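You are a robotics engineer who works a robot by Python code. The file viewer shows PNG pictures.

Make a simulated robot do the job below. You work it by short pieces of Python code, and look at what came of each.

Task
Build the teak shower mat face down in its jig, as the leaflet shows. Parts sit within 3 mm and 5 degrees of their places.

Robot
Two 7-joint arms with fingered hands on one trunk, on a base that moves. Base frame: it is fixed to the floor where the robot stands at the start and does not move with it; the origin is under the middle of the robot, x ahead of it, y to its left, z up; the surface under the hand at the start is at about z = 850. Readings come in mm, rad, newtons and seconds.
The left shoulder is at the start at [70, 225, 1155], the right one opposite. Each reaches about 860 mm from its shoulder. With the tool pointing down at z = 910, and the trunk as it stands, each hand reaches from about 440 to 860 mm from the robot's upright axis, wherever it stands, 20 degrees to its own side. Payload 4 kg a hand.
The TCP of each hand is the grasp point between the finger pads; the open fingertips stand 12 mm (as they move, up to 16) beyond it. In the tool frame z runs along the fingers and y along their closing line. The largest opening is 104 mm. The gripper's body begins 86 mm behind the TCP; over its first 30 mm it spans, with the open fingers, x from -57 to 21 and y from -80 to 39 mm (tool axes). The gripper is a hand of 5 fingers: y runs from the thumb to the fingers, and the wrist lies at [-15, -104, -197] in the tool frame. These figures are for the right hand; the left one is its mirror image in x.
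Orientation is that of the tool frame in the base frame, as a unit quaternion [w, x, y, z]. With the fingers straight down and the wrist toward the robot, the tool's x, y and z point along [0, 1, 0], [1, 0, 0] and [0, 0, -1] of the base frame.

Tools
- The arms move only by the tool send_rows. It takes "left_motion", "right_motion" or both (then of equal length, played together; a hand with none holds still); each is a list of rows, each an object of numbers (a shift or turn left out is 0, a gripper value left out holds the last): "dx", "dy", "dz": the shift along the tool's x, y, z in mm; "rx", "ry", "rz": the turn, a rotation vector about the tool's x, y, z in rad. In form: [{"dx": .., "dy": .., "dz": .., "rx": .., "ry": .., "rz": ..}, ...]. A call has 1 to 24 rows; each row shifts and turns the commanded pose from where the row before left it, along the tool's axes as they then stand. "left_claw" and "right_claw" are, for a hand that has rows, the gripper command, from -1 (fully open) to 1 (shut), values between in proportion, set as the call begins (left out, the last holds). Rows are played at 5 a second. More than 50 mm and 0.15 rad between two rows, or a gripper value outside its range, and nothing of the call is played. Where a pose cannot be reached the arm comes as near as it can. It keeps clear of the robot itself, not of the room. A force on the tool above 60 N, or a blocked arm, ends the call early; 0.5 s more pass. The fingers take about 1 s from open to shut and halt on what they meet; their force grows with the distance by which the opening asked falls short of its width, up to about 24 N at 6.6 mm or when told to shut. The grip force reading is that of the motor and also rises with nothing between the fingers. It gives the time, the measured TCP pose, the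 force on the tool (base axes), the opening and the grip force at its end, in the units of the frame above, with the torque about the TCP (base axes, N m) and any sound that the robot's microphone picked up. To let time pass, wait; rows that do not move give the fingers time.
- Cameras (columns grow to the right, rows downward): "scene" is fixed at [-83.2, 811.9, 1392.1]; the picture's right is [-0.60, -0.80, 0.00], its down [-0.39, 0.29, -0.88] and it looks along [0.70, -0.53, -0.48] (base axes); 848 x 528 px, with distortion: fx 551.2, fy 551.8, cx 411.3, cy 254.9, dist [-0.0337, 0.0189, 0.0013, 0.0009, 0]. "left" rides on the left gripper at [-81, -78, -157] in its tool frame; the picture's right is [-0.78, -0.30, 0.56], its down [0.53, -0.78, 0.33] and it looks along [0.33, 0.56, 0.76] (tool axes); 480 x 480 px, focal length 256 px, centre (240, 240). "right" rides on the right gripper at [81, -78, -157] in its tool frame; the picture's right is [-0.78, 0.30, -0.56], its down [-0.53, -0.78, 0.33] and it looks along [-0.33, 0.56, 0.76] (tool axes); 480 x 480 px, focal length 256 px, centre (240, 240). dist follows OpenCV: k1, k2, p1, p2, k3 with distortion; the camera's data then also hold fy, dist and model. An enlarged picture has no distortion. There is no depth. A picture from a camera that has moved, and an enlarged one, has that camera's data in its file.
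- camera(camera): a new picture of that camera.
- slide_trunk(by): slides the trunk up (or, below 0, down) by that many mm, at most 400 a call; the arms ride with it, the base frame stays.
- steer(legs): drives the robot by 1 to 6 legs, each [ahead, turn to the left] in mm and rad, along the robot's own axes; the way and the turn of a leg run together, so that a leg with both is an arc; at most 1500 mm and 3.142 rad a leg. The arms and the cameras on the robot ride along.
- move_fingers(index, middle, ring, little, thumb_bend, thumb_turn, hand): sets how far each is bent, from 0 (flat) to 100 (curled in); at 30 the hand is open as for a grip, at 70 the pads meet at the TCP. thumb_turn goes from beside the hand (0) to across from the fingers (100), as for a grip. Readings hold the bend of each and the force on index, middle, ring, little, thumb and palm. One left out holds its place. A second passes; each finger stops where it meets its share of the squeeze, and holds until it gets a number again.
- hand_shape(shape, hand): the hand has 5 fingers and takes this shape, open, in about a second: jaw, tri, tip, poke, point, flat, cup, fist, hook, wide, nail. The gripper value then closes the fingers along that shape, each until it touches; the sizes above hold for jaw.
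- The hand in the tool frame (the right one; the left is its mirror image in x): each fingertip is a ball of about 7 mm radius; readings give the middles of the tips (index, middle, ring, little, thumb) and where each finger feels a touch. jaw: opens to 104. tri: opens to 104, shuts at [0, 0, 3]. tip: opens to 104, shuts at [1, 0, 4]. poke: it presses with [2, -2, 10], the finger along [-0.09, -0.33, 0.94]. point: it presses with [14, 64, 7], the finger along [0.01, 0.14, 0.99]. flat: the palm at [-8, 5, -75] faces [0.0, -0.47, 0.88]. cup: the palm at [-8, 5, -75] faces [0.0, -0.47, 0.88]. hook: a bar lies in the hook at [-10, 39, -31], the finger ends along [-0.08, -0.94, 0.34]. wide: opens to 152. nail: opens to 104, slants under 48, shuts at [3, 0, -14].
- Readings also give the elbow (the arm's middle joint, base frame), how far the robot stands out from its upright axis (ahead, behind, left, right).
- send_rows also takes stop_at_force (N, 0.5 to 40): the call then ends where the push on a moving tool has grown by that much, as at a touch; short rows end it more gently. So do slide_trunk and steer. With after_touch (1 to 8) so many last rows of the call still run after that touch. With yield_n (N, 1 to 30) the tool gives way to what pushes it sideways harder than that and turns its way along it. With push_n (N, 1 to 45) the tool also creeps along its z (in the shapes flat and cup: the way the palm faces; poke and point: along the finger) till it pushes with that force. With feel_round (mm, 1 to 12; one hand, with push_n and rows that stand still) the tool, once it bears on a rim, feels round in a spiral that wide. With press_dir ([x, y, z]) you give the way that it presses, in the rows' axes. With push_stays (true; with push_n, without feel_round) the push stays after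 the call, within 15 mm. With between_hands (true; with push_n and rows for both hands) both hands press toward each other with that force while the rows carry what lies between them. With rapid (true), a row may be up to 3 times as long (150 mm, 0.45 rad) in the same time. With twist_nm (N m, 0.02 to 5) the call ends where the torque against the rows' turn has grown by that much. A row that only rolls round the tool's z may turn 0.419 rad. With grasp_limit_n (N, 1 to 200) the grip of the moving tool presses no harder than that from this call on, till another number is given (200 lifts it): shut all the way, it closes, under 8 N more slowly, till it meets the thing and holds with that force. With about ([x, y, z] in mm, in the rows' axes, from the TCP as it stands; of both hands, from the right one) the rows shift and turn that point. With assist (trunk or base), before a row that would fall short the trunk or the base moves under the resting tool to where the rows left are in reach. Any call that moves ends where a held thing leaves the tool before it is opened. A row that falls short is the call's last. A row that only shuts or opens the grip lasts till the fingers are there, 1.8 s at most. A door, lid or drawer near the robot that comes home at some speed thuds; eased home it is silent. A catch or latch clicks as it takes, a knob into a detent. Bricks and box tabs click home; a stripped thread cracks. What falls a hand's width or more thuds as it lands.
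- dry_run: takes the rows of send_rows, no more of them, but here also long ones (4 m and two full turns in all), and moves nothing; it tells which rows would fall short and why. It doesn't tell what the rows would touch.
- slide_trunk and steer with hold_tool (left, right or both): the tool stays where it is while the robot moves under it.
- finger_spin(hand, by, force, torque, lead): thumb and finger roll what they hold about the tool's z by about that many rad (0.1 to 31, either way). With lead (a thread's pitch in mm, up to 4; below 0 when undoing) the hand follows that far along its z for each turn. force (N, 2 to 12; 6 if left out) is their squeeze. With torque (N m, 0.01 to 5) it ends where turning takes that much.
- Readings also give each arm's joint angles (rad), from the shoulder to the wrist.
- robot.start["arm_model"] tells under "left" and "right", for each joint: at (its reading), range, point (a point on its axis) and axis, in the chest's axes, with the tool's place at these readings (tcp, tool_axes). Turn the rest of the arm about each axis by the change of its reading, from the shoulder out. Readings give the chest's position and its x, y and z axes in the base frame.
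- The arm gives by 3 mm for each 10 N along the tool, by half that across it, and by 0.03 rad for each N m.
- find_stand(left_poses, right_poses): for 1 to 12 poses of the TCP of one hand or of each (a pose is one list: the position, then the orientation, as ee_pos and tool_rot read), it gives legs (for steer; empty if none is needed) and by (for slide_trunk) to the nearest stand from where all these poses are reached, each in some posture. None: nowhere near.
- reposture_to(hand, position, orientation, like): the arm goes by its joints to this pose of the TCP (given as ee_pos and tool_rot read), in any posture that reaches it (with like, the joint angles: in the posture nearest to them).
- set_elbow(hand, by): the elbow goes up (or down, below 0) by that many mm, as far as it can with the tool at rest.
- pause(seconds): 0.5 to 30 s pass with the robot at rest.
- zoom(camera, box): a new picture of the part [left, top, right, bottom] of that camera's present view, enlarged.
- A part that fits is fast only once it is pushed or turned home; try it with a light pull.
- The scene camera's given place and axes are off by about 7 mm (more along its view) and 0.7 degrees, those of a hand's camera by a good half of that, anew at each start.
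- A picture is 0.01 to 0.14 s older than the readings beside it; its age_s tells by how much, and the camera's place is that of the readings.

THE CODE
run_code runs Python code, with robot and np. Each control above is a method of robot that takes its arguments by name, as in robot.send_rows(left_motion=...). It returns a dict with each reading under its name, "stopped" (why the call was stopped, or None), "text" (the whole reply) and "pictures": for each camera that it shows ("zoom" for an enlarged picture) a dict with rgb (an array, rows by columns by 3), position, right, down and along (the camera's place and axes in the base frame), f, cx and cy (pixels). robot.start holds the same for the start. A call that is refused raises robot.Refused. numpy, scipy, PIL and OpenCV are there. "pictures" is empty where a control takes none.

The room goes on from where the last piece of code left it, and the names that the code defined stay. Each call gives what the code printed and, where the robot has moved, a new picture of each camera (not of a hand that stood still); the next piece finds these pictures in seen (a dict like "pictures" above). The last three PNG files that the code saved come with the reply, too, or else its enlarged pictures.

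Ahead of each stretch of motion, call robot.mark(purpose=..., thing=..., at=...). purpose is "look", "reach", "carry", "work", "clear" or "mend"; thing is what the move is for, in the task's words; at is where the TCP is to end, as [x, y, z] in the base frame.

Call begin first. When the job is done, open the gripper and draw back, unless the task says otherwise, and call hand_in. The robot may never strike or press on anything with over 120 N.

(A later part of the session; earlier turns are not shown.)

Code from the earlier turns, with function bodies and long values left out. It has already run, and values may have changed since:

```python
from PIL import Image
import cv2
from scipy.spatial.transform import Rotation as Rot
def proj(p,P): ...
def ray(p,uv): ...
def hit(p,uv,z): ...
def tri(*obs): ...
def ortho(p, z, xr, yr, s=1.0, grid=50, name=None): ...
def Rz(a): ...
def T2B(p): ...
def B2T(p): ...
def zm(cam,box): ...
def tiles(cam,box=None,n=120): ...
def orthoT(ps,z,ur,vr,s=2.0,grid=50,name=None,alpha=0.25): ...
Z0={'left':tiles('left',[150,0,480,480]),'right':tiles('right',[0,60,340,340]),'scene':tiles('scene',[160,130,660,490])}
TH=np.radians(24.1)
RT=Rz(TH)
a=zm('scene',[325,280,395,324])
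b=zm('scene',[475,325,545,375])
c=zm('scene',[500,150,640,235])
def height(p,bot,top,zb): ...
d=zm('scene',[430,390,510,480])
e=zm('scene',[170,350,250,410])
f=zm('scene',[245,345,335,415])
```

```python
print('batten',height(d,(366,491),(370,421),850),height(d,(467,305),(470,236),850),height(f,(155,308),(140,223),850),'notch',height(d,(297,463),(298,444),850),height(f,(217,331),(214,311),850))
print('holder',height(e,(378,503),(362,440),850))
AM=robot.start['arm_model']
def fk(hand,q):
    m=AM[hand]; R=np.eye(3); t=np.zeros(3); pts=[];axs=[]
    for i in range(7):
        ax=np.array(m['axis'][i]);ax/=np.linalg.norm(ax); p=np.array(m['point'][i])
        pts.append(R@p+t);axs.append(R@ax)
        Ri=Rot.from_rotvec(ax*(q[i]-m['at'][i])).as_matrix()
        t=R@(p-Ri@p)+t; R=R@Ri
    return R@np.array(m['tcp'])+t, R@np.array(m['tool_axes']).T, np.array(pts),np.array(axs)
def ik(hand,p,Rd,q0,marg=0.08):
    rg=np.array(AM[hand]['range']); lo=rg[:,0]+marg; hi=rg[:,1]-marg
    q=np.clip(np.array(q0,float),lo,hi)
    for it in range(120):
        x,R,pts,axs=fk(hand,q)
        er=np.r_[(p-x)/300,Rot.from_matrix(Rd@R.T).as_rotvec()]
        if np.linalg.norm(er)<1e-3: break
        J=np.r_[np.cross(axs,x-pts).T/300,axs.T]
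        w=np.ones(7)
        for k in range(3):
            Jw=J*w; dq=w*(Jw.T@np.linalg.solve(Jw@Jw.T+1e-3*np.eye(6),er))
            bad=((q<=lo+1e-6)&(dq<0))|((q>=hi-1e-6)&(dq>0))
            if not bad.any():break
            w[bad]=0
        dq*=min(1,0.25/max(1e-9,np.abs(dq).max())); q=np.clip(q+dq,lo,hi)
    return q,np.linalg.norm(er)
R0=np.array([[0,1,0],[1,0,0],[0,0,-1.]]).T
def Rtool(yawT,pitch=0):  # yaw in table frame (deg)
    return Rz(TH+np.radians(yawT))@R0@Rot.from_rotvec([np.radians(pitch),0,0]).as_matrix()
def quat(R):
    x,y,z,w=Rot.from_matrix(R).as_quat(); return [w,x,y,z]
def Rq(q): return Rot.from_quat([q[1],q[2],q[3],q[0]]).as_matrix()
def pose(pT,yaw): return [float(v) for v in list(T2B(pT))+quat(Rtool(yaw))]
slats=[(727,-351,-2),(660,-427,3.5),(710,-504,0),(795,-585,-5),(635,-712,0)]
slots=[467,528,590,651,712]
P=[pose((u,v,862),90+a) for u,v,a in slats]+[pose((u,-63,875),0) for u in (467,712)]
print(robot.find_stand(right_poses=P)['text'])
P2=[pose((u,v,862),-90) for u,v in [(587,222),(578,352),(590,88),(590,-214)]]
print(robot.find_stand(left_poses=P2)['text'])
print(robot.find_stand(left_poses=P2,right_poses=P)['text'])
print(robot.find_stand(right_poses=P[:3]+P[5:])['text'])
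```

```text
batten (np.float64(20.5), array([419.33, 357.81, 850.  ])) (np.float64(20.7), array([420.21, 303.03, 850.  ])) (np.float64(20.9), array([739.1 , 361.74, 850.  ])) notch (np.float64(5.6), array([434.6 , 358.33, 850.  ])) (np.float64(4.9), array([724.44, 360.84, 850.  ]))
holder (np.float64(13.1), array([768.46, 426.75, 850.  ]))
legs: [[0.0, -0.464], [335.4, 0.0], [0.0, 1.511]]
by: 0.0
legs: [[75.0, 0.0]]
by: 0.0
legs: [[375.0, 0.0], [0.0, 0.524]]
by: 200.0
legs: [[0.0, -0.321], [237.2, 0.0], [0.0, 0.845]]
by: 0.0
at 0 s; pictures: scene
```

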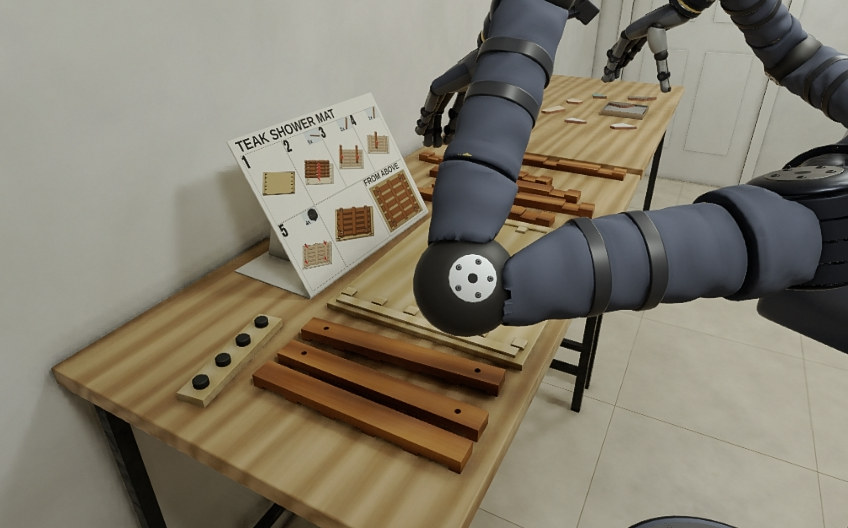

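```python
Q0={h:np.array(robot.start[h+'_joint angles']) for h in ('left','right')}
def chestT(st):
    ub,vb,hd,zc=st; Rc=Rz(TH+np.radians(hd)); return T2B([ub,vb,zc]),Rc
def iks(hand,st,pT,R,q0):
    c,Rc=chestT(st); return ik(hand,Rc.T@(T2B(pT)-c),Rc.T@R,q0)
def info(hand,st,q):
    c,Rc=chestT(st); x,R,pts,axs=fk(hand,q); el=B2T(c+Rc@pts[3])
    rg=np.array(AM[hand]['range']); m=np.minimum(q-rg[:,0],rg[:,1]-q)
    return f"q={np.round(q,2)} minmarg={m.min():.2f}(j{m.argmin()+1}) elbow={np.round(el)}"
def path_ik(hand,st,p0,y0,p1,y1,q0,n=6):
    q=q0;worst=0
    for s in np.linspace(0,1,n):
        q,er=iks(hand,st,np.array(p0)*(1-s)+np.array(p1)*s,Rtool(y0*(1-s)+y1*s),q);worst=max(worst,er)
    return q,worst,er
for st in [(100,-250,0,1155),(100,-150,0,1155),(100,-100,0,1155),(60,-100,0,1155),(100,-250,0,1255),(100,-100,0,1255)]:
    print('STAND',st)
    qn,er=iks('right',st,(590,-63,900),Rtool(0),Q0['right']);
    for u in (467,712):
        q,w,er=path_ik('right',st,(590,-63,900),0,(u,-63,875),0,qn); print(' slot',u,round(er,3),info('right',st,q))
    for sg in (90,-90):
        for u,v,a_ in slats:
            q,w,er=path_ik('right',st,(590,-63,900),0,(u,v,862),sg+a_,qn); print(' slat',sg,v,round(er,3),info('right',st,q))
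```

```text
STAND (100, -250, 0, 1155)
 slot 467 0.0 q=[ 1.28 -0.26 -1.65  1.72 -2.46  1.85 -1.26] minmarg=0.14(j2) elbow=[ 470. -370. 1065.]
 slot 712 0.0 q=[ 1.37 -0.3  -1.55  0.87 -2.39  1.29 -1.85] minmarg=0.10(j2) elbow=[ 473. -357. 1094.]
 slat 90 -351 0.441 q=[ 1.9   0.44 -2.49  1.7  -1.94  0.04 -2.92] minmarg=0.08(j3) elbow=[ 462. -605. 1237.]
 slat 90 -427 0.48 q=[ 1.9   0.67 -2.49  1.91 -2.16  0.12 -2.92] minmarg=0.08(j3) elbow=[ 427. -670. 1227.]
 slat 90 -504 0.586 q=[ 1.84  0.78 -2.49  1.77 -2.28  0.03 -2.92] minmarg=0.08(j3) elbow=[ 408. -699. 1203.]
 slat 90 -585 0.34 q=[ 1.36  0.44 -2.49  0.11 -2.78 -1.47 -2.01] minmarg=0.08(j4) elbow=[ 464. -605. 1077.]
 slat 90 -712 0.376 q=[ 1.27  0.73 -2.49  0.11 -2.78 -1.77 -2.25] minmarg=0.08(j4) elbow=[ 409. -685. 1065.]
 slat -90 -351 0.0 q=[ 1.42  0.02 -1.61  0.85 -2.08  1.93 -0.74] minmarg=0.08(j6) elbow=[ 496. -461. 1103.]
 slat -90 -427 0.0 q=[ 1.47  0.39 -1.72  1.47 -1.98  1.93 -0.57] minmarg=0.08(j6) elbow=[ 480. -584. 1121.]
 slat -90 -504 0.001 q=[ 1.37  0.47 -1.53  1.27 -2.19  1.93 -0.83] minmarg=0.08(j6) elbow=[ 467. -608. 1095.]
 slat -90 -585 0.0 q=[ 1.37  0.27 -1.39  0.55 -2.38  1.7  -1.22] minmarg=0.30(j6) elbow=[ 487. -544. 1094.]
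 slat -90 -712 0.0 q=[ 1.25  1.04 -1.41  1.58 -2.29  1.79 -1.06] minmarg=0.22(j6) elbow=[ 346. -749. 1099.]
STAND (100, -150, 0, 1155)
 slot 467 0.0 q=[ 1.24  0.03 -1.62  2.06 -2.51  1.93 -1.26] minmarg=0.08(j6) elbow=[ 481. -364. 1045.]
 slot 712 0.0 q=[ 1.34  0.03 -1.51  1.29 -2.43  1.37 -1.82] minmarg=0.44(j2) elbow=[ 492. -366. 1082.]
 slat 90 -351 0.527 q=[ 1.87  0.66 -2.49  1.74 -2.13  0.05 -2.92] minmarg=0.08(j3) elbow=[ 431. -567. 1218.]
 slat 90 -427 0.609 q=[ 1.82  0.89 -2.49  1.87 -2.4   0.06 -2.92] minmarg=0.08(j3) elbow=[ 385. -623. 1194.]
 slat 90 -504 0.362 q=[ 1.33  0.51 -2.49  0.11 -2.78 -1.65 -2.1 ] minmarg=0.08(j4) elbow=[ 451. -527. 1069.]
 slat 90 -585 0.385 q=[ 1.36  0.57 -2.49  0.11 -2.78 -1.49 -2.11] minmarg=0.08(j4) elbow=[ 444. -544. 1079.]
 slat 90 -712 0.379 q=[ 1.26  0.85 -2.49  0.11 -2.78 -1.75 -2.37] minmarg=0.08(j4) elbow=[ 380. -616. 1070.]
 slat -90 -351 0.0 q=[ 1.39  0.3  -1.56  1.08 -2.15  1.93 -0.8 ] minmarg=0.08(j6) elbow=[ 486. -452. 1098.]
 slat -90 -427 0.0 q=[ 1.39  0.65 -1.6   1.57 -2.14  1.93 -0.75] minmarg=0.08(j6) elbow=[ 440. -558. 1104.]
 slat -90 -504 0.0 q=[ 1.24  0.66 -1.32  1.3  -2.38  1.9  -1.05] minmarg=0.11(j6) elbow=[ 430. -561. 1072.]
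 slat -90 -585 0.0 q=[ 1.37  0.35 -1.35  0.4  -2.42  1.56 -1.41] minmarg=0.36(j4) elbow=[ 481. -471. 1098.]
 slat -90 -712 0.0 q=[ 1.2   1.13 -1.34  1.4  -2.33  1.62 -1.29] minmarg=0.39(j6) elbow=[ 318. -666. 1102.]
STAND (100, -100, 0, 1155)
 slot 467 0.001 q=[ 1.23  0.18 -1.62  2.21 -2.53  1.93 -1.28] minmarg=0.08(j6) elbow=[ 478. -365. 1043.]
 slot 712 0.0 q=[ 1.32  0.18 -1.49  1.43 -2.44  1.38 -1.84] minmarg=0.42(j5) elbow=[ 488. -365. 1076.]
 slat 90 -351 0.579 q=[ 1.84  0.76 -2.49  1.73 -2.24  0.02 -2.92] minmarg=0.08(j3) elbow=[ 413. -543. 1205.]
 slat 90 -427 0.424 q=[ 1.31  0.5  -2.49  0.11 -2.78 -1.74 -2.12] minmarg=0.08(j4) elbow=[ 451. -472. 1062.]
 slat 90 -504 0.358 q=[ 1.32  0.59 -2.49  0.11 -2.78 -1.66 -2.15] minmarg=0.08(j4) elbow=[ 439. -498. 1071.]
 slat 90 -585 0.424 q=[ 1.35  0.63 -2.49  0.11 -2.78 -1.49 -2.16] minmarg=0.08(j4) elbow=[ 433. -510. 1080.]
 slat 90 -712 0.41 q=[ 1.25  0.91 -2.49  0.11 -2.78 -1.72 -2.43] minmarg=0.08(j4) elbow=[ 366. -578. 1073.]
 slat -90 -351 0.0 q=[ 1.35  0.41 -1.49  1.14 -2.23  1.93 -0.87] minmarg=0.08(j6) elbow=[ 473. -438. 1089.]
 slat -90 -427 0.0 q=[ 1.3   0.76 -1.47  1.58 -2.25  1.93 -0.88] minmarg=0.08(j6) elbow=[ 415. -537. 1089.]
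 slat -90 -504 0.0 q=[ 1.23  0.74 -1.29  1.27 -2.4   1.84 -1.14] minmarg=0.17(j6) elbow=[ 414. -532. 1074.]
 slat -90 -585 0.011 q=[ 1.41  0.29 -1.32  0.11 -2.44  1.39 -1.57] minmarg=0.08(j4) elbow=[ 488. -399. 1107.]
 slat -90 -712 0.0 q=[ 1.19  1.15 -1.32  1.26 -2.33  1.52 -1.41] minmarg=0.48(j6) elbow=[ 313. -619. 1103.]
STAND (60, -100, 0, 1155)
 slot 467 0.0 q=[ 1.22  0.22 -1.56  2.12 -2.54  1.85 -1.4 ] minmarg=0.16(j6) elbow=[ 436. -378. 1042.]
 slot 712 0.0 q=[ 1.33  0.12 -1.46  1.24 -2.42  1.3  -1.95] minmarg=0.44(j5) elbow=[ 450. -346. 1078.]
 slat 90 -351 0.34 q=[ 1.36  0.33 -2.49  0.11 -2.78 -1.5  -1.96] minmarg=0.08(j4) elbow=[ 435. -421. 1074.]
 slat 90 -427 0.386 q=[ 1.33  0.48 -2.49  0.11 -2.78 -1.68 -2.11] minmarg=0.08(j4) elbow=[ 416. -466. 1067.]
 slat 90 -504 0.365 q=[ 1.34  0.56 -2.49  0.11 -2.78 -1.59 -2.14] minmarg=0.08(j4) elbow=[ 405. -490. 1074.]
 slat 90 -585 0.482 q=[ 1.37  0.6  -2.49  0.11 -2.78 -1.42 -2.15] minmarg=0.08(j4) elbow=[ 399. -503. 1083.]
 slat 90 -712 0.446 q=[ 1.28  0.87 -2.49  0.11 -2.78 -1.66 -2.4 ] minmarg=0.08(j4) elbow=[ 337. -570. 1075.]
 slat -90 -351 0.0 q=[ 1.29  0.27 -1.28  0.86 -2.47  1.9  -1.07] minmarg=0.11(j6) elbow=[ 442. -393. 1072.]
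 slat -90 -427 0.0 q=[ 1.25  0.66 -1.36  1.39 -2.35  1.92 -1.01] minmarg=0.09(j6) elbow=[ 391. -511. 1074.]
 slat -90 -504 0.0 q=[ 1.27  0.61 -1.29  1.02 -2.44  1.77 -1.24] minmarg=0.24(j6) elbow=[ 401. -498. 1077.]
 slat -90 -585 0.13 q=[ 1.41  0.28 -1.34  0.11 -2.44  1.36 -1.55] minmarg=0.08(j4) elbow=[ 449. -399. 1108.]
 slat -90 -712 0.0 q=[ 1.22  1.01 -1.29  1.05 -2.37  1.5  -1.49] minmarg=0.49(j5) elbow=[ 312. -595. 1095.]
STAND (100, -250, 0, 1255)
 slot 467 0.0 q=[ 1.08 -0.25 -1.78  1.59 -2.66  1.71 -1.27] minmarg=0.16(j2) elbow=[ 446. -376. 1102.]
 slot 712 0.062 q=[ 1.11 -0.32 -1.43  0.75 -2.69  1.18 -1.89] minmarg=0.08(j2) elbow=[ 446. -352. 1122.]
 slat 90 -351 0.259 q=[ 1.55  0.34 -2.49  1.05 -2.78 -0.61 -2.12] minmarg=0.08(j3) elbow=[ 485. -573. 1232.]
 slat 90 -427 0.328 q=[ 1.57  0.58 -2.49  1.33 -2.78 -0.53 -2.38] minmarg=0.08(j3) elbow=[ 453. -645. 1239.]
 slat 90 -504 0.304 q=[ 1.19  0.34 -2.49  0.11 -2.78 -1.44 -2.11] minmarg=0.08(j4) elbow=[ 456. -572. 1122.]
 slat 90 -585 0.299 q=[ 1.23  0.41 -2.49  0.11 -2.78 -1.32 -2.11] minmarg=0.08(j4) elbow=[ 454. -596. 1137.]
 slat 90 -712 0.272 q=[ 1.12  0.68 -2.49  0.11 -2.78 -1.61 -2.36] minmarg=0.08(j4) elbow=[ 401. -673. 1126.]
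 slat -90 -351 0.0 q=[ 1.16 -0.09 -1.35  0.6  -2.5   1.81 -0.86] minmarg=0.20(j6) elbow=[ 471. -425. 1128.]
 slat -90 -427 0.0 q=[ 1.11  0.34 -1.47  1.32 -2.37  1.93 -0.69] minmarg=0.08(j6) elbow=[ 455. -568. 1116.]
 slat -90 -504 0.0 q=[ 1.11  0.39 -1.36  1.11 -2.46  1.82 -0.89] minmarg=0.18(j6) elbow=[ 451. -583. 1119.]
 slat -90 -585 0.023 q=[ 1.27 -0.03 -1.36  0.11 -2.43  1.34 -1.34] minmarg=0.08(j4) elbow=[ 486. -447. 1161.]
 slat -90 -712 0.0 q=[ 1.06  0.95 -1.41  1.44 -2.39  1.61 -1.  ] minmarg=0.39(j6) elbow=[ 352. -732. 1155.]
STAND (100, -100, 0, 1255)
 slot 467 0.0 q=[ 1.05  0.21 -1.78  2.07 -2.78  1.76 -1.28] minmarg=0.08(j5) elbow=[ 451. -375. 1089.]
 slot 712 0.0 q=[ 1.17  0.14 -1.56  1.29 -2.58  1.21 -1.8 ] minmarg=0.29(j5) elbow=[ 473. -353. 1127.]
 slat 90 -351 0.288 q=[ 1.2   0.33 -2.49  0.11 -2.78 -1.4  -2.08] minmarg=0.08(j4) elbow=[ 459. -419. 1125.]
 slat 90 -427 0.331 q=[ 1.15  0.47 -2.49  0.11 -2.78 -1.57 -2.25] minmarg=0.08(j4) elbow=[ 437. -464. 1118.]
 slat 90 -504 0.284 q=[ 1.18  0.55 -2.49  0.11 -2.78 -1.5  -2.27] minmarg=0.08(j4) elbow=[ 429. -488. 1130.]
 slat 90 -585 0.402 q=[ 1.22  0.59 -2.49  0.11 -2.78 -1.35 -2.25] minmarg=0.08(j4) elbow=[ 428. -500. 1144.]
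 slat 90 -712 0.34 q=[ 1.11  0.85 -2.49  0.11 -2.78 -1.57 -2.51] minmarg=0.08(j4) elbow=[ 365. -566. 1140.]
 slat -90 -351 0.0 q=[ 1.08  0.31 -1.25  0.97 -2.56  1.82 -0.95] minmarg=0.18(j6) elbow=[ 455. -408. 1111.]
 slat -90 -427 0.0 q=[ 0.99  0.67 -1.28  1.44 -2.51  1.83 -0.93] minmarg=0.17(j6) elbow=[ 399. -515. 1111.]
 slat -90 -504 0.0 q=[ 1.07  0.65 -1.28  1.11 -2.49  1.66 -1.1 ] minmarg=0.35(j6) elbow=[ 413. -510. 1128.]
 slat -90 -585 0.08 q=[ 1.25  0.26 -1.33  0.11 -2.44  1.23 -1.48] minmarg=0.08(j4) elbow=[ 479. -391. 1158.]
 slat -90 -712 0.0 q=[ 1.03  1.05 -1.35  1.1  -2.37  1.33 -1.33] minmarg=0.50(j5) elbow=[ 328. -601. 1165.]
at 0 s; pictures: none, as the robot has not moved
```

```python
def best_ik(hand,st,pT,R,q0,n=12):
    # scan margins, return the largest margin with which the pose is reached near q0
    c,Rc=chestT(st); best=None; q=q0
    for mg in (0.02,0.1,0.2,0.3,0.4,0.5):
        q1,er=ik(hand,Rc.T@(T2B(pT)-c),Rc.T@R,q,mg)
        if er<2e-3: best=mg;q=q1
        else: break
    return best,q
for st in [(110,-130,0,1155),(110,-130,0,1215),(110,-160,0,1215)]:
    print('STAND',st)
    qn,er=iks('right',st,(590,-63,900),Rtool(0),Q0['right'])
    out=[]
    for u in (467,712):
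      for z in (875,930):
        q,w,er=path_ik('right',st,(590,-63,900),0,(u,-63,z),0,qn); out.append(best_ik('right',st,(u,-63,z),Rtool(0),q)[0])
    print(' slots',out); out=[]
    for u,v,a_ in slats:
      for z in (862,930):
        q,w,er=path_ik('right',st,(590,-63,900),0,(u,v,z),-90+a_,qn); out.append(best_ik('right',st,(u,v,z),Rtool(-90+a_),q)[0])
    print(' slats',out)
    ql,er=iks('left',st,(560,200,950),Rtool(0),Q0['left']); qf=ql.copy(); qf[4]-=np.pi; qf[5]*=-1; qf[6]-=np.pi
    for nm,qq in (('same',ql),('flip',qf)):
      for yw in (90,-90):
        out=[]
        for u,v in [(587,222),(578,352),(590,88),(590,-63),(590,-214)]:
          for z in (862,940):
            q,w,er=path_ik('left',st,(560,200,950),0,(u,v,z),yw,qq); m,q=best_ik('left',st,(u,v,z),Rtool(yw),q); out.append(m)
        print(' left',nm,yw,out)
      out=[]
      for u,v in [(790,410),(815,263),(467,88),(712,88),(467,-214),(712,-214)]:
        q,w,er=path_ik('left',st,(560,200,950),0,(u,v,880),0,qq); m,q=best_ik('left',st,(u,v,880),Rtool(0),q); out.append(m)
      print(' feet',nm,out)
```

```text
STAND (110, -130, 0, 1155)
 slots [0.3, 0.3, 0.5, 0.5]
 slats [0.3, 0.3, 0.4, 0.3, 0.4, 0.3, 0.4, 0.4, 0.5, 0.4]
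 left same 90 [0.3, 0.2, 0.4, 0.3, 0.1, 0.1, 0.02, 0.1, 0.02, 0.02]
 left same -90 [0.5, 0.5, 0.5, 0.4, 0.5, 0.5, 0.5, 0.5, 0.5, 0.5]
 feet same [0.5, 0.5, None, 0.5, 0.3, 0.4]
 left flip 90 [0.3, 0.2, 0.4, 0.3, 0.3, 0.3, 0.3, 0.3, 0.02, 0.02]
 left flip -90 [None, None, 0.1, 0.02, None, None, None, None, 0.02, None]
 feet flip [None, 0.2, None, 0.5, 0.3, 0.4]
STAND (110, -130, 0, 1215)
 slots [0.3, 0.3, 0.4, 0.5]
 slats [0.4, 0.3, 0.4, 0.3, 0.5, 0.4, 0.1, 0.5, 0.5, 0.5]
 left same 90 [0.3, 0.3, 0.5, 0.3, 0.1, 0.1, 0.02, 0.02, 0.02, 0.02]
 left same -90 [0.5, 0.5, 0.5, 0.5, 0.5, 0.5, 0.5, 0.5, 0.5, 0.5]
 feet same [0.5, 0.5, None, 0.5, 0.1, 0.4]
 left flip 90 [0.4, 0.3, 0.5, 0.3, 0.3, 0.3, 0.3, 0.3, 0.02, 0.02]
 left flip -90 [None, None, None, 0.1, None, None, None, None, None, None]
 feet flip [None, 0.2, None, 0.5, 0.3, 0.4]
STAND (110, -160, 0, 1215)
 slots [0.3, 0.3, 0.3, 0.4]
 slats [0.4, 0.3, 0.4, 0.3, 0.4, 0.4, 0.3, 0.5, 0.5, 0.5]
 left same 90 [0.4, 0.3, 0.5, 0.4, 0.2, 0.2, 0.02, 0.02, 0.02, 0.02]
 left same -90 [0.5, 0.5, 0.5, 0.5, 0.5, 0.5, 0.5, 0.5, 0.5, 0.5]
 feet same [0.3, 0.5, None, 0.5, 0.4, 0.5]
 left flip 90 [0.4, 0.3, 0.5, 0.4, 0.3, 0.3, 0.3, 0.3, 0.1, 0.1]
 left flip -90 [None, None, None, 0.02, None, None, None, None, None, None]
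 feet flip [None, 0.02, None, 0.5, 0.4, 0.5]
at 0 s; pictures: none, as the robot has not moved
```

```python
LOG=[]
def show(r,h=None):
    for hh in ([h] if h else ['left','right']):
        R=RT.T@Rq(r[hh+'_tool_rot']); y=R[:,1]
        print(hh,'T',B2T(r[hh+'_ee_pos']),'yaw %.2f'%np.degrees(np.arctan2(y[1],y[0])),'z-axis',np.round(R[:,2],3),'F',B2T(r[hh+'_contact_force']),'M',B2T(r[hh+'_moment']),'open',r[hh+'_opening'],'ff',r[hh+'_finger forces'])
    print('t',r['t'],'stopped',r['stopped'])
tb=T2B([110,-130,0]); ang=np.arctan2(tb[1],tb[0])
robot.mark(purpose='reach',thing='first slat',at=[float(x) for x in T2B([727,-351,860])])
r=robot.steer(legs=[[0,float(ang)],[float(np.hypot(tb[0],tb[1])),0],[0,float(TH-ang)]])
print(r['text']); show(r)
```

```text
t: 5.2
left_ee_pos: [425.9, 389.0, 1158.2]
left_tool_rot: [-0.001, 0.546, 0.838, -0.001]
left_contact_force: [0.0, 0.9, 0.7]
left_moment: [-0.07, 0.04, 0.02]
left_opening: 103.8
left_gripper_force: 0.1
left_shape: jaw
left_bend: [30.0, 30.0, 30.0, 30.0, 30.0, 97.0]
left_finger forces: [0.1, 0.1, 0.1, 0.0, 0.0, 0.0]
left_fingertips: [[-5.9, 57.8, 2.9], [10.2, 59.9, 3.7], [28.0, 60.5, -0.4], [42.9, 58.1, -18.2], [0.1, -59.0, 1.4]]
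left_joint angles: [1.26, 1.075, -0.393, 2.131, 1.358, -2.011, 0.757]
left_elbow: [165.9, 485.0, 1121.3]
right_ee_pos: [661.6, -2.4, 1179.7]
right_tool_rot: [-0.001, 0.548, 0.836, -0.001]
right_contact_force: [-0.3, 0.8, -0.5]
right_moment: [0.03, -0.01, -0.02]
right_opening: 103.8
right_gripper_force: 0.0
right_shape: jaw
right_bend: [30.0, 30.0, 30.0, 30.0, 30.0, 97.0]
right_finger forces: [0.0, 0.0, 0.0, 0.0, 0.1, 0.0]
right_fingertips: [[6.0, 57.9, 3.3], [-10.8, 58.3, 4.2], [-27.5, 59.4, 0.1], [-43.1, 56.7, -19.1], [0.6, -59.2, 2.0]]
right_joint angles: [1.73, 0.635, -1.005, 1.944, -1.857, 1.939, -1.997]
right_elbow: [631.6, -310.9, 1208.6]
trunk travel left (down, up): [-650.0, 290.0]
robot x, y, heading: [157.5, -74.9, 0.414]
stands out: [567.0, 270.0, 592.0, 483.0]
chest position: [156.8, -75.8, 1154.8]
chest axes: [[0.9164, 0.4003, -0.0002], [-0.4003, 0.9164, 0.0], [0.0002, 0.0, 1.0]]
left T [ 547.62  181.18 1158.2 ] yaw -0.27 z-axis [-0.  0. -1.] F [0.37 0.82 0.7 ] M [-0.05  0.07  0.02] open 103.8 ff [0.1, 0.1, 0.1, 0.0, 0.0, 0.0]
right T [ 602.95 -272.34 1179.7 ] yaw -0.59 z-axis [-0.  0. -1.] F [ 0.05  0.85 -0.5 ] M [ 0.02 -0.02 -0.02] open 103.8 ff [0.0, 0.0, 0.0, 0.0, 0.1, 0.0]
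t 5.2 stopped None
at 5 s; pictures: scene, right, left
```

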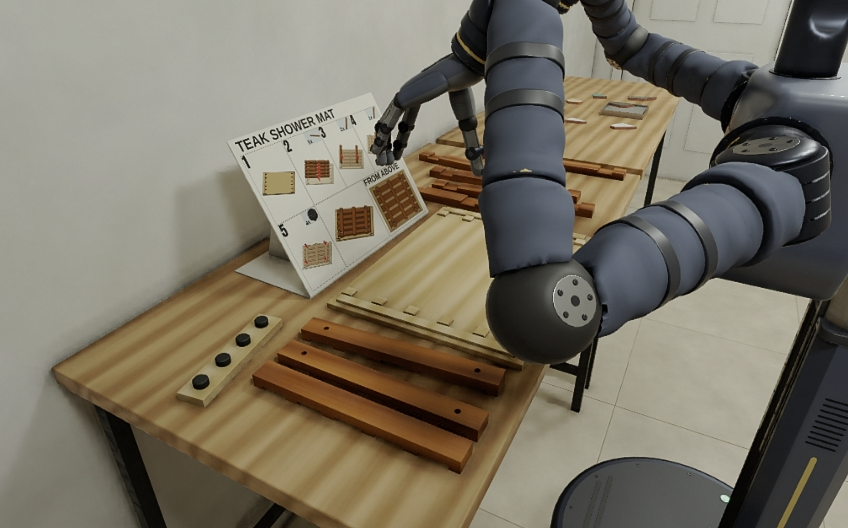

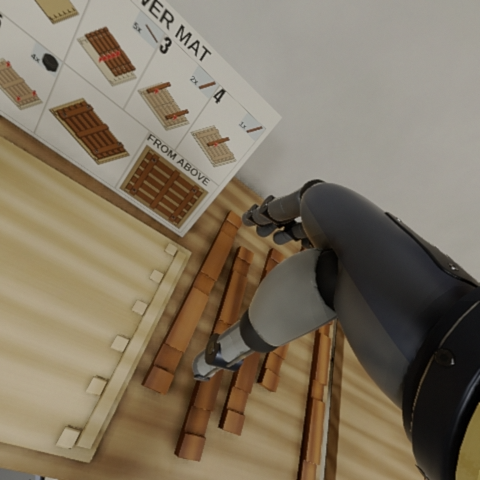

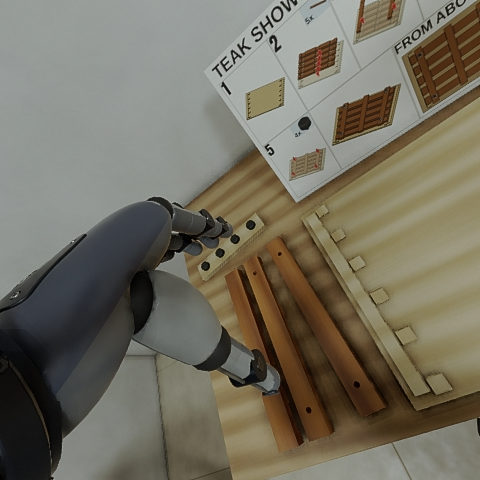

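```python
r1=r
Z1={'left':tiles('left',[180,90,480,470]),'right':tiles('right',[0,130,350,480]),'scene':tiles('scene',[160,130,660,490])}
orthoT(Z1['left'],870,(370,850),(-150,480),1.8,name='a.png')
orthoT(Z1['right'],870,(370,1000),(-800,0),1.5,name='b.png')
orthoT(Z1['scene'],870,(370,950),(-600,250),1.5,name='c.png');
```

```text
at 5 s; pictures: a.png, b.png, c.png
```

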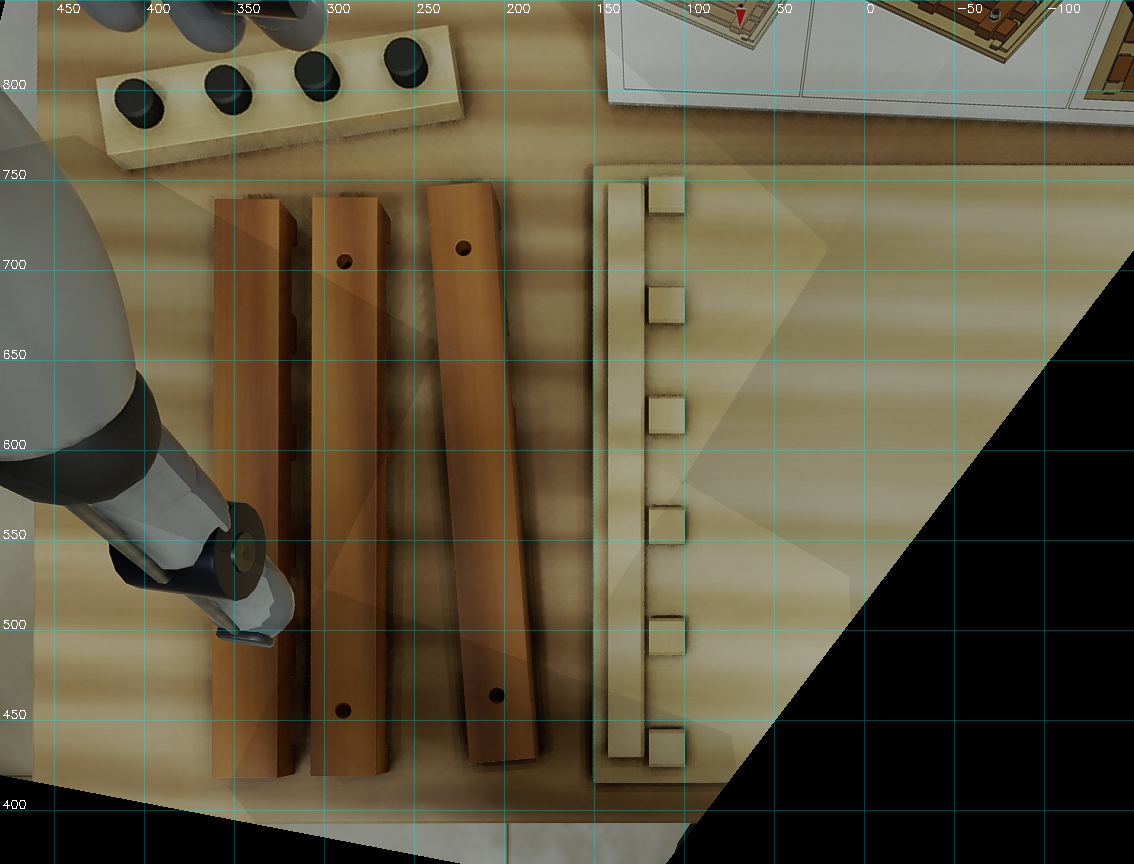

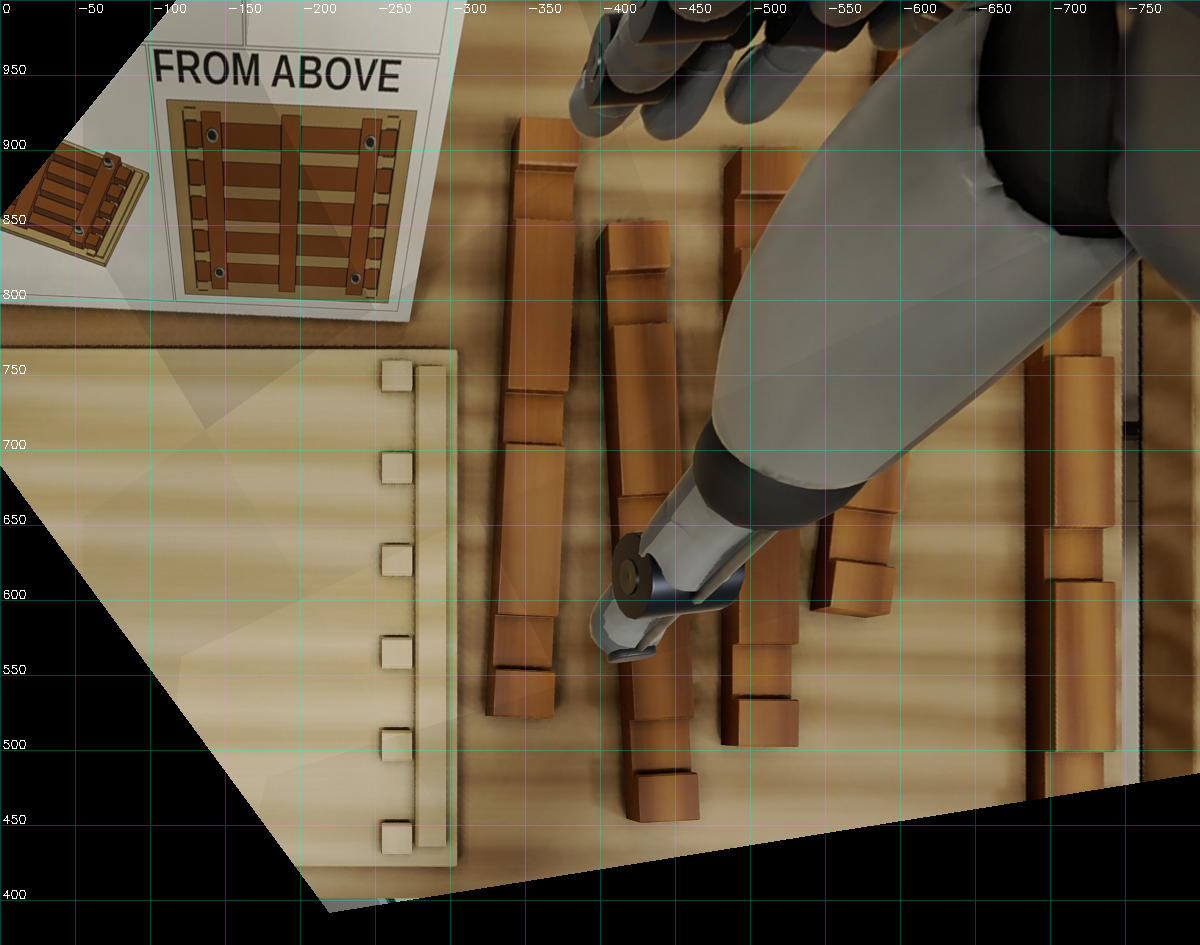

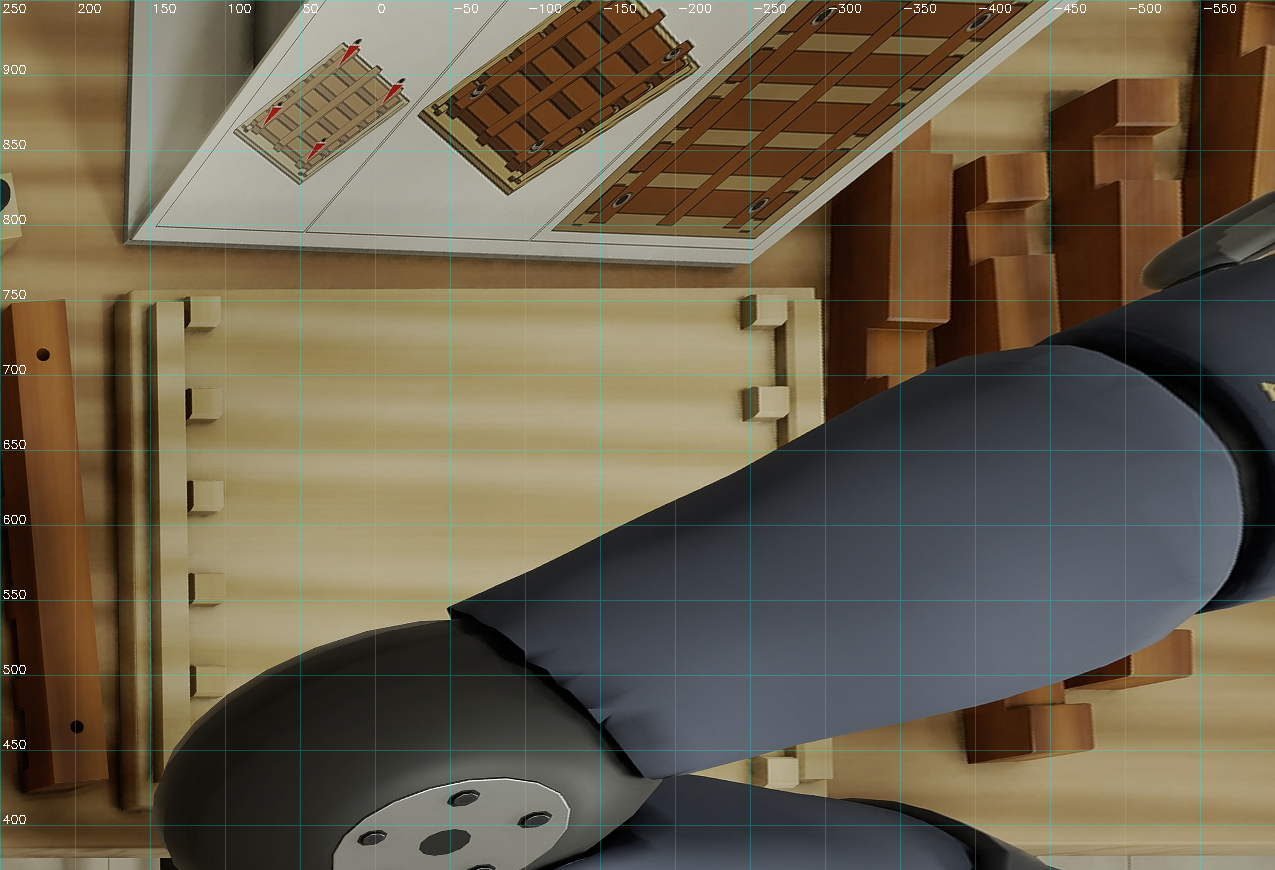

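```python
src=r'''
from scipy.optimize import least_squares
from scipy.ndimage import map_coordinates, gaussian_filter1d
PV={}; PR={}   # values, priors (mean,sigma)
def setp(n,v,s):
    v=np.atleast_1d(np.array(v,float)); PV[n]=v.copy(); PR[n]=(v.copy(),np.ones_like(v)*np.array(s,float))
def rv(v): return Rot.from_rotvec(v).as_matrix()
def place(S,Bx,t,R):
    S=np.array(S,float)@R.T+t
    return S,[(R@np.array(c,float)+t,R,np.array(h,float)) for c,h in Bx]
def rect(x0,x1,y0,y1,z):
    return [[(x0,y0,z),(x1,y0,z)],[(x0,y1,z),(x1,y1,z)],[(x0,y0,z),(x0,y1,z)],[(x1,y0,z),(x1,y1,z)]]
def bx(x0,x1,y0,y1,z0,z1): return (((x0+x1)/2,(y0+y1)/2,(z0+z1)/2),(abs(x1-x0)/2,abs(y1-y0)/2,abs(z1-z0)/2))
def opose(P,n):
    p=P[n]
    return np.array([p[0],p[1],P['zt'][0]+p[2]]), Rz(np.radians(p[3]))@rv(np.radians([p[4],p[5],0]))
def m_jig(P,n):
    pu,pv,ph,ri,rw,rl,rh,b0,b1,pit,bw,bh=P['jigd']
    S=rect(-pu,pu,-pv,pv,ph-0.4); Bx=[bx(-pu,pu,-pv,pv,0,ph-0.4)]
    for s in (1,-1):
        S+=rect(-rl,rl,s*ri,s*(ri+rw),ph+rh); Bx.append(bx(-rl,rl,s*ri,s*(ri+rw),0,ph+rh))
        for k in range(6):
            c=(k-2.5)*pit
            S+=[[(c-bw+2,s*b,ph+bh),(c+bw-2,s*b,ph+bh)] for b in (b0,b1)]
            S+=[[(c+e*bw,s*b0,ph+bh-2),(c+e*bw,s*b1,ph+bh-2)] for e in (1,-1)]
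            Bx+= [bx(c-bw,c+bw,s*b0,s*b1,0,ph+bh-2),bx(c-bw+2,c+bw-2,s*b0,s*b1,0,ph+bh)]
    return place(S,Bx,*opose(P,n))
def m_slat(P,n):
    L,W,H,nc,nw,nd=P['slatd']; S=[];Bx=[bx(-L,L,-W,W,0,H-nd)]
    segs=[(-L,-nc-nw),(-nc+nw,-nw),(nw,nc-nw),(nc+nw,L)]
    for a,b in segs:
        Bx.append(bx(a,b,-W,W,0,H-1))
        for s in (1,-1): S.append([(a+2,s*W,H),(b-2,s*W,H)])
    for c in (-nc,0,nc):
        for s in (1,-1):
            S.append([(c-nw,s*W,H-nd),(c+nw,s*W,H-nd)])
            S.append([(c+s*nw,-W,H-1.5),(c+s*nw,W,H-1.5)])
    for s in (1,-1):
        S.append([(s*L,-W,H),(s*L,W,H)]); S.append([(-L,s*W,0),(L,s*W,0)]); S.append([(s*L,-W,0),(s*L,W,0)])
        for e in (1,-1): S.append([(s*L,e*W,0),(s*L,e*W,H)])
    return place(S,Bx,*opose(P,n))
def m_bat(P,n):
    L,W,H,hc,hr=P['batd']; S=rect(-L,L,-W,W,H); Bx=[bx(-L,L,-W,W,0,H)]
    for s in (1,-1):
        S.append([(s*L,-W,0),(s*L,W,0)])
        for e in (1,-1): S.append([(s*L,e*W,0),(s*L,e*W,H)])
    if n[:2]!='B3':
        for s in (1,-1):
            for k in range(8):
                a=k*np.pi/4; c=np.array([s*hc+hr*np.cos(a),hr*np.sin(a),H]); t=np.array([-np.sin(a),np.cos(a),0])*0.3
                S.append([c-t,c+t])
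    return place(S,Bx,*opose(P,n))
MODELS={'J':m_jig,'S':m_slat,'B':m_bat}
def model(P,n): return MODELS[n[0]](P,n)
VIEWS={}
def addview(name,cam,tl,objs,sp=0.7,sr=0.1):
    t=tl[0]; Rc=RT.T@np.array([t['right'],t['down'],t['along']]).T
    U,_,Vt=np.linalg.svd(Rc); Rc=U@Vt
    for t in tl:
        if 'im' not in t: t['im']=cv2.GaussianBlur(t['rgb'].astype(np.float32),(0,0),0.8)
    VIEWS[name]=dict(cam=cam,tl=tl,p=B2T(tl[0]['position']),R=Rc,objs=list(objs),M=None)
    if cam!='scene': setp('v_'+name,[0]*6,[sp]*3+[sr]*3)
def campose(P,vn):
    V=VIEWS[vn]; p=V['p'];R=V['R']; m=P['m_'+V['cam']]
    p=p+R@m[:3]; R=R@rv(np.radians(m[3:]))
    if V['cam']!='scene':
        e=P['v_'+vn]; p=p+e[:3]; R=rv(np.radians(e[3:]))@R
    return p,R
def nproj(c,X):
    Y=(X-c[0])@c[1]; return Y[...,:2]/np.maximum(Y[...,2:],1e-3)
def occluded(X,C,boxes,sh=0.35):
    o=np.zeros(len(X),bool)
    for c,R,h in boxes:
        a=(X-c)@R; d=(C-c)@R-a; d=np.where(np.abs(d)<1e-9,1e-9,d); hh=h-sh
        t1=(-hh-a)/d; t2=(hh-a)/d
        tn=np.minimum(t1,t2).max(1); tf=np.maximum(t1,t2).min(1)
        o|=(tf>np.maximum(tn,0))&(tn<1)
    return o
def measure(vn,wmm,step=5,thr=1.2):
    V=VIEWS[vn]; c=campose(PV,vn); mods={n:model(PV,n) for n in V['objs']}
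    boxes=[b for n in mods for b in mods[n][1]]; V['M']={}
    for n,(S,_) in mods.items():
        si=[];ss=[]
        for i,(a,b) in enumerate(S):
            L=np.linalg.norm(b-a); k=max(1,int(L/(step if L<60 else 2*step)))
            si+=[i]*k; ss+=list((np.arange(k)+1)/(k+1))
        si=np.array(si);ss=np.array(ss); X=S[si,0]*(1-ss[:,None])+S[si,1]*ss[:,None]
        D=S[si,1]-S[si,0]; Ls=np.linalg.norm(D,axis=1); D/=Ls[:,None]
        dep=(X-c[0])@c[1][:,2]
        ok=(~occluded(X,c[0],boxes))&(dep>30)
        x=nproj(c,X); t=nproj(c,X+D*0.5)-x; tn=np.linalg.norm(t,axis=1); ok&=tn*dep>0.15; t/=np.maximum(tn,1e-12)[:,None]; nn=np.c_[-t[:,1],t[:,0]]
        best=np.full(len(X),-1e9); bi=np.full(len(X),-1)
        for j,T in enumerate(V['tl']):
            H,W=T['rgb'].shape[:2]; uv=x*T['f']+[T['cx'],T['cy']]
            m=np.minimum(np.minimum(uv[:,0],W-1-uv[:,0]),np.minimum(uv[:,1],H-1-uv[:,1]))
            sc=np.where(m>6,m+T['f'],-1e9); k=sc>best; best[k]=sc[k]; bi[k]=j
        out=[]
        for i in np.where(ok&(bi>=0))[0]:
            T=V['tl'][bi[i]]; f=T['f']; uv=x[i]*f+[T['cx'],T['cy']]-0.5
            w=max(2.0,wmm*f/dep[i]); o=np.arange(-np.ceil(w)-3,np.ceil(w)+3.01,0.5)
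            al=np.linspace(-1,1,7)*min(2.0,Ls[i]*0.9 if Ls[i]<1 else Ls[i]/4)*tn[i]*2*f
            G=(uv[None,None]+o[:,None,None]*nn[i]+al[None,:,None]*t[i]).astype(np.float32)
            pr=cv2.remap(T['im'],G[...,0],G[...,1],cv2.INTER_LINEAR,borderMode=cv2.BORDER_REPLICATE).mean(1)
            e0=pr[:4].mean(0);e1=pr[-4:].mean(0)
            if min((e0[0]-e0[2])/(e0[0]+5),(e1[0]-e1[2])/(e1[0]+5))<0.13: continue
            g=np.linalg.norm(pr[2:]-pr[:-2],axis=1); oo=o[1:-1]
            pk=np.where((g[1:-1]>g[:-2])&(g[1:-1]>=g[2:])&(np.abs(oo[1:-1])<=w))[0]+1
            if not len(pk): continue
            k=pk[np.argmax(g[pk]*np.exp(-0.5*(oo[pk]/w)**2))]
            if g[k]<thr*2: continue
            dd=0.5*(g[k-1]-g[k+1])/(g[k-1]-2*g[k]+g[k+1])*0.5
            xm=x[i]+nn[i]*(oo[k]+dd)/f
            out.append((si[i],ss[i],xm[0],xm[1],nn[i,0],nn[i,1],dep[i],min(1,g[k]/10)))
        if out: V['M'][n]=np.array(out)
def vres(P,vn,cache):
    V=VIEWS[vn]; c=campose(P,vn); out={}
    for n,M in V['M'].items():
        if n not in cache: cache[n]=model(P,n)[0]
        S=cache[n]; si=M[:,0].astype(int); s=M[:,1:2]
        x=nproj(c,S[si,0]*(1-s)+S[si,1]*s)
        out[n]=((x-M[:,2:4])*M[:,4:6]).sum(1)*M[:,6]
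    return out
def solve(views,free,sc=0.3,iters=6,extra=None):
    free=list(dict.fromkeys(free)); idx=np.cumsum([0]+[len(PV[n]) for n in free])
    x=np.concatenate([PV[n] for n in free]); m=np.concatenate([PR[n][0] for n in free]); s=np.concatenate([PR[n][1] for n in free])
    w0=np.concatenate([M[:,7] for v in views for M in VIEWS[v]['M'].values()])
    def F(x):
        P=dict(PV)
        for i,n in enumerate(free): P[n]=x[idx[i]:idx[i+1]]
        cache={}
        return np.concatenate([r for v in views for r in vres(P,v,cache).values()]), (extra(P) if extra else np.zeros(0))
    act=np.where(s>1e-6)[0]
    for it in range(iters):
        r,e=F(x)
        if it%3==0:
            J=np.zeros((len(r),len(act))); Je=np.zeros((len(e),len(act)))
            for k,j in enumerate(act):
                y=x.copy(); y[j]+=1e-3; r2,e2=F(y); J[:,k]=(r2-r)/1e-3; Je[:,k]=(e2-e)/1e-3
        w=w0/(1+(r/sc)**2)/0.6**2
        A=J.T@(J*w[:,None])+np.diag(1/s[act]**2)+Je.T@Je; b=J.T@(w*r)+((x-m)/np.maximum(s,1e-9)**2)[act]+Je.T@e
        x[act]-=np.linalg.solve(A,b)
    sd=np.zeros(len(x)); sd[act]=np.sqrt(np.diag(np.linalg.inv(A)))
    for i,n in enumerate(free): PV[n]=x[idx[i]:idx[i+1]].copy(); SD[n]=sd[idx[i]:idx[i+1]]
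    r,e=F(x); return len(r),round(float(np.median(np.abs(r))),3)
SD={}
def fit(views,free,ws=(3,2,1.2,0.8),extra=None):
    for w in ws:
        for v in views: measure(v,w)
        o=solve(views,free,sc=max(0.2,w/4),extra=extra)
    return o
def cal(vn,T):
    p,R=campose(PV,vn); R=RT@R
    return dict(T,position=T2B(p),right=R[:,0],down=R[:,1],along=R[:,2],cx=T['cx']-0.5,cy=T['cy']-0.5)
def overlay(vn,z,ur,vr,s=2.0,name=None,grid=0,objs=None):
    V=VIEWS[vn]; im=orthoT([cal(vn,T) for T in V['tl']],z,ur,vr,s,grid); C=campose(PV,vn)[0]
    mods={n:model(PV,n) for n in V['objs']}; boxes=[b for n in mods for b in mods[n][1]]
    for n in (V['objs'] if objs is None else objs):
        S=mods[n][0] if n in mods else model(PV,n)[0]
        X=np.concatenate([a+np.linspace(0,1,max(2,int(np.linalg.norm(b-a)*s/5)))[:,None]*(b-a) for a,b in S]); X=X[~occluded(X,C,boxes)]
        Y=C+(X-C)*((z-C[2])/(X[:,2]-C[2]))[:,None]
        rr=np.round((ur[1]-Y[:,0])*s).astype(int); cc=np.round((vr[1]-Y[:,1])*s).astype(int)
        k=(rr>=0)&(rr<im.shape[0])&(cc>=0)&(cc<im.shape[1]); im[rr[k],cc[k]]=(0,255,255)
    if name: Image.fromarray(im).save(name)
    return im
'''
exec(src)
setp('zt',850,1.5)
setp('jigd',[171.5,223,12,198.5,20,159.5,6,176,196,61.5,10,8],[3,3,1,3,1,3,1,3,3,1,1,1])
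setp('slatd',[197,20,20,149,18.5,6],[3,1,1,3,1,1])
setp('batd',[160.5,18,20,124.5,4.2],[3,1,1,3,1])
setp('J',[589,-74,0,0,0,0],[20,20,0,2,0,0])
for n,(u,v,a_) in dict(S1=(721,-356,-2.3),S2=(653,-434,3),S3=(702,-512,0),S4=(792,-590,-5.3),S5=(630,-723,0),B1=(587,213,4.3),B2=(580,289,0),B3=(579,343,0)).items():
    setp(n,[u,v,0,a_,0,0],[20,20,0,5,0,0])
setp('m_left',[0]*6,[3]*3+[0.35]*3); setp('m_right',[0]*6,[3]*3+[0.35]*3); setp('m_scene',[0]*6,[6,6,10]+[0.6]*3)
ALL=['J','S1','S2','S3','S4','S5','B1','B2','B3']
for k,Z in (('0',Z0),('1',Z1)):
    for cam in Z: addview(cam+k,cam,Z[cam],ALL)
# manual seed points: (view, picture place at z=870 in table axes, model point)
def seedray(vn,uv,z=870):
    V=VIEWS[vn]; return nproj((V['p'],V['R']),np.array([uv[0],uv[1],z]))
def old(u,v): return (Rz(np.radians(23.5-24.1))@[u,v,0])[:2]
def blk(k,s): return lambda P:(lambda t,R:t+R@[(k-2.5)*P['jigd'][9],s*(P['jigd'][7]+P['jigd'][8])/2,P['jigd'][2]+P['jigd'][11]])(*opose(P,'J'))
def hole(n,s): return lambda P:(lambda t,R:t+R@[s*P['batd'][3],0,P['batd'][2]])(*opose(P,n))
def scor(n,a,b): return lambda P:(lambda t,R:t+R@[a*P['slatd'][0],b*P['slatd'][1],P['slatd'][2]])(*opose(P,n))
A0=lambda x,y:old(850-y/1.6,480-x/1.6); Bq=lambda x,y:old(1000-y/1.6,-100-x/1.6); C0=lambda x,y:old(900-y/1.8,550-x/1.8)
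A1=lambda x,y:(850-y/1.8,480-x/1.8); B1_=lambda x,y:(1000-y/1.5,0-x/1.5); C1=lambda x,y:(950-y/1.5,250-x/1.5)
SE=[('left0',A0(576,172),blk(5,1)),('left0',A0(582,663),blk(0,1)),('left0',A0(1172,168),blk(5,-1)),('left0',A0(1177,460),blk(2,-1)),('left0',A0(395,221),hole('B1',1)),('left0',A0(430,618),hole('B1',-1)),('left0',A0(293,633),hole('B2',-1)),
('right0',Bq(251,392),blk(5,-1)),('right0',Bq(256,886),blk(0,-1)),('right0',Bq(380,113),scor('S1',1,1)),('right0',Bq(443,116),scor('S1',1,-1)),('right0',Bq(538,223),scor('S2',1,-1)),('right0',Bq(577,861),scor('S2',-1,-1)),('right0',Bq(679,142),scor('S3',1,-1)),('right0',Bq(682,781),scor('S3',-1,-1)),('right0',Bq(1013,254),scor('S5',1,-1)),('right0',Bq(779,639),scor('S4',-1,-1)),
('scene0',C0(772,285),blk(5,1)),('scene0',C0(785,839),blk(0,1)),('scene0',C0(578,340),hole('B1',1)),('scene0',C0(623,786),hole('B1',-1)),('scene0',C0(459,355),hole('B2',1)),('scene0',C0(469,803),hole('B2',-1)),
('left1',A1(666,194),blk(5,1)),('left1',A1(667,748),blk(0,1)),('left1',A1(463,248),hole('B1',1)),('left1',A1(496,695),hole('B1',-1)),('left1',A1(344,261),hole('B2',1)),('left1',A1(343,711),hole('B2',-1)),
('right1',B1_(397,374),blk(5,-1)),('right1',B1_(397,837),blk(0,-1)),('right1',B1_(520,117),scor('S1',1,1)),('right1',B1_(554,718),scor('S1',-1,-1)),('right1',B1_(668,221),scor('S2',1,-1)),('right1',B1_(699,820),scor('S2',-1,-1)),('right1',B1_(798,746),scor('S3',-1,-1)),('right1',B1_(891,614),scor('S4',-1,-1)),
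('scene1',C1(772,310),blk(5,-1)),('scene1',C1(782,770),blk(0,-1)),('scene1',C1(1179,79),scor('S3',1,-1)),('scene1',C1(1046,153),scor('S2',1,-1))]
free=['zt','jigd','slatd','batd','m_left','m_right','m_scene']+ALL+['v_left0','v_left1','v_right0','v_right1']
idx=np.cumsum([0]+[len(PV[n]) for n in free]); x0=np.concatenate([PV[n] for n in free]); s0=np.concatenate([PR[n][1] for n in free])
def Fs(y):
    x=x0+y*s0; P=dict(PV); P.update({n:x[idx[i]:idx[i+1]] for i,n in enumerate(free)})
    return np.r_[np.concatenate([(nproj(campose(P,v),fn(P))-seedray(v,uv))*500/0.5 for v,uv,fn in SE]),y]
sol=least_squares(Fs,np.zeros(len(x0))); x=x0+sol.x*s0
for i,n in enumerate(free): PV[n]=x[idx[i]:idx[i+1]].copy(); print(n,PV[n])
print(sol.fun[:2*len(SE)]*0.5)
```

```text
zt [851.06]
jigd [171.5  223.    10.89 198.5   20.   159.5    6.   177.68 197.68  61.61  10.     6.89]
slatd [198.14  19.8   20.74 149.    18.5    6.  ]
batd [160.5   18.    20.85 123.98   4.2 ]
m_left [ 0.17 -0.49  2.56  0.39 -0.13 -0.28]
m_right [ 1.23  2.66  1.91  0.08 -0.12 -0.06]
m_scene [-0.28  1.95  6.78  0.17 -0.19  0.42]
J [595.26 -78.67   0.     0.13   0.     0.  ]
S1 [ 720.06 -358.24    0.     -2.38    0.      0.  ]
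S2 [ 651.09 -435.16    0.      3.08    0.      0.  ]
S3 [ 701.54 -511.75    0.     -0.2     0.      0.  ]
S4 [ 789.85 -590.24    0.     -5.25    0.      0.  ]
S5 [ 629.86 -720.47    0.      0.54    0.      0.  ]
B1 [593.36 212.02   0.     4.47   0.     0.  ]
B2 [585.16 286.92   0.     0.11   0.     0.  ]
B3 [579. 343.   0.  -0.   0.   0.]
v_left0 [-0.3   0.07  0.34 -0.02  0.01 -0.01]
v_left1 [ 0.39  0.08 -0.44  0.   -0.04  0.02]
v_right0 [-0.14 -0.19  0.05 -0.02  0.04 -0.01]
v_right1 [ 0.01  0.06 -0.14  0.04 -0.03  0.02]
[ 0.05 -0.04  0.23  0.28 -0.3  -0.09  0.1   0.01 -0.06 -0.27 -0.25  0.11  0.12 -0.11 -0.04 -0.09  0.2  -0.39 -0.36  0.06  0.07 -0.08 -0.14  0.03
  0.13  0.27  0.02 -0.05 -0.    0.22  0.   -0.    0.12  0.26  0.28 -0.18  0.07 -0.37 -0.11  0.03 -0.17  0.21  0.11  0.    0.03  0.15  0.2   0.07
 -0.28 -0.24 -0.17 -0.    0.42  0.13  0.11  0.26 -0.19 -0.14 -0.01  0.23 -0.16  0.21  0.33  0.05 -0.01  0.03  0.07  0.   -0.06 -0.24  0.02 -0.12
 -0.07 -0.2  -0.45 -0.   -0.07  0.2   0.03  0.01  0.26 -0.07]
at 5 s; pictures: none, as the robot has not moved
```

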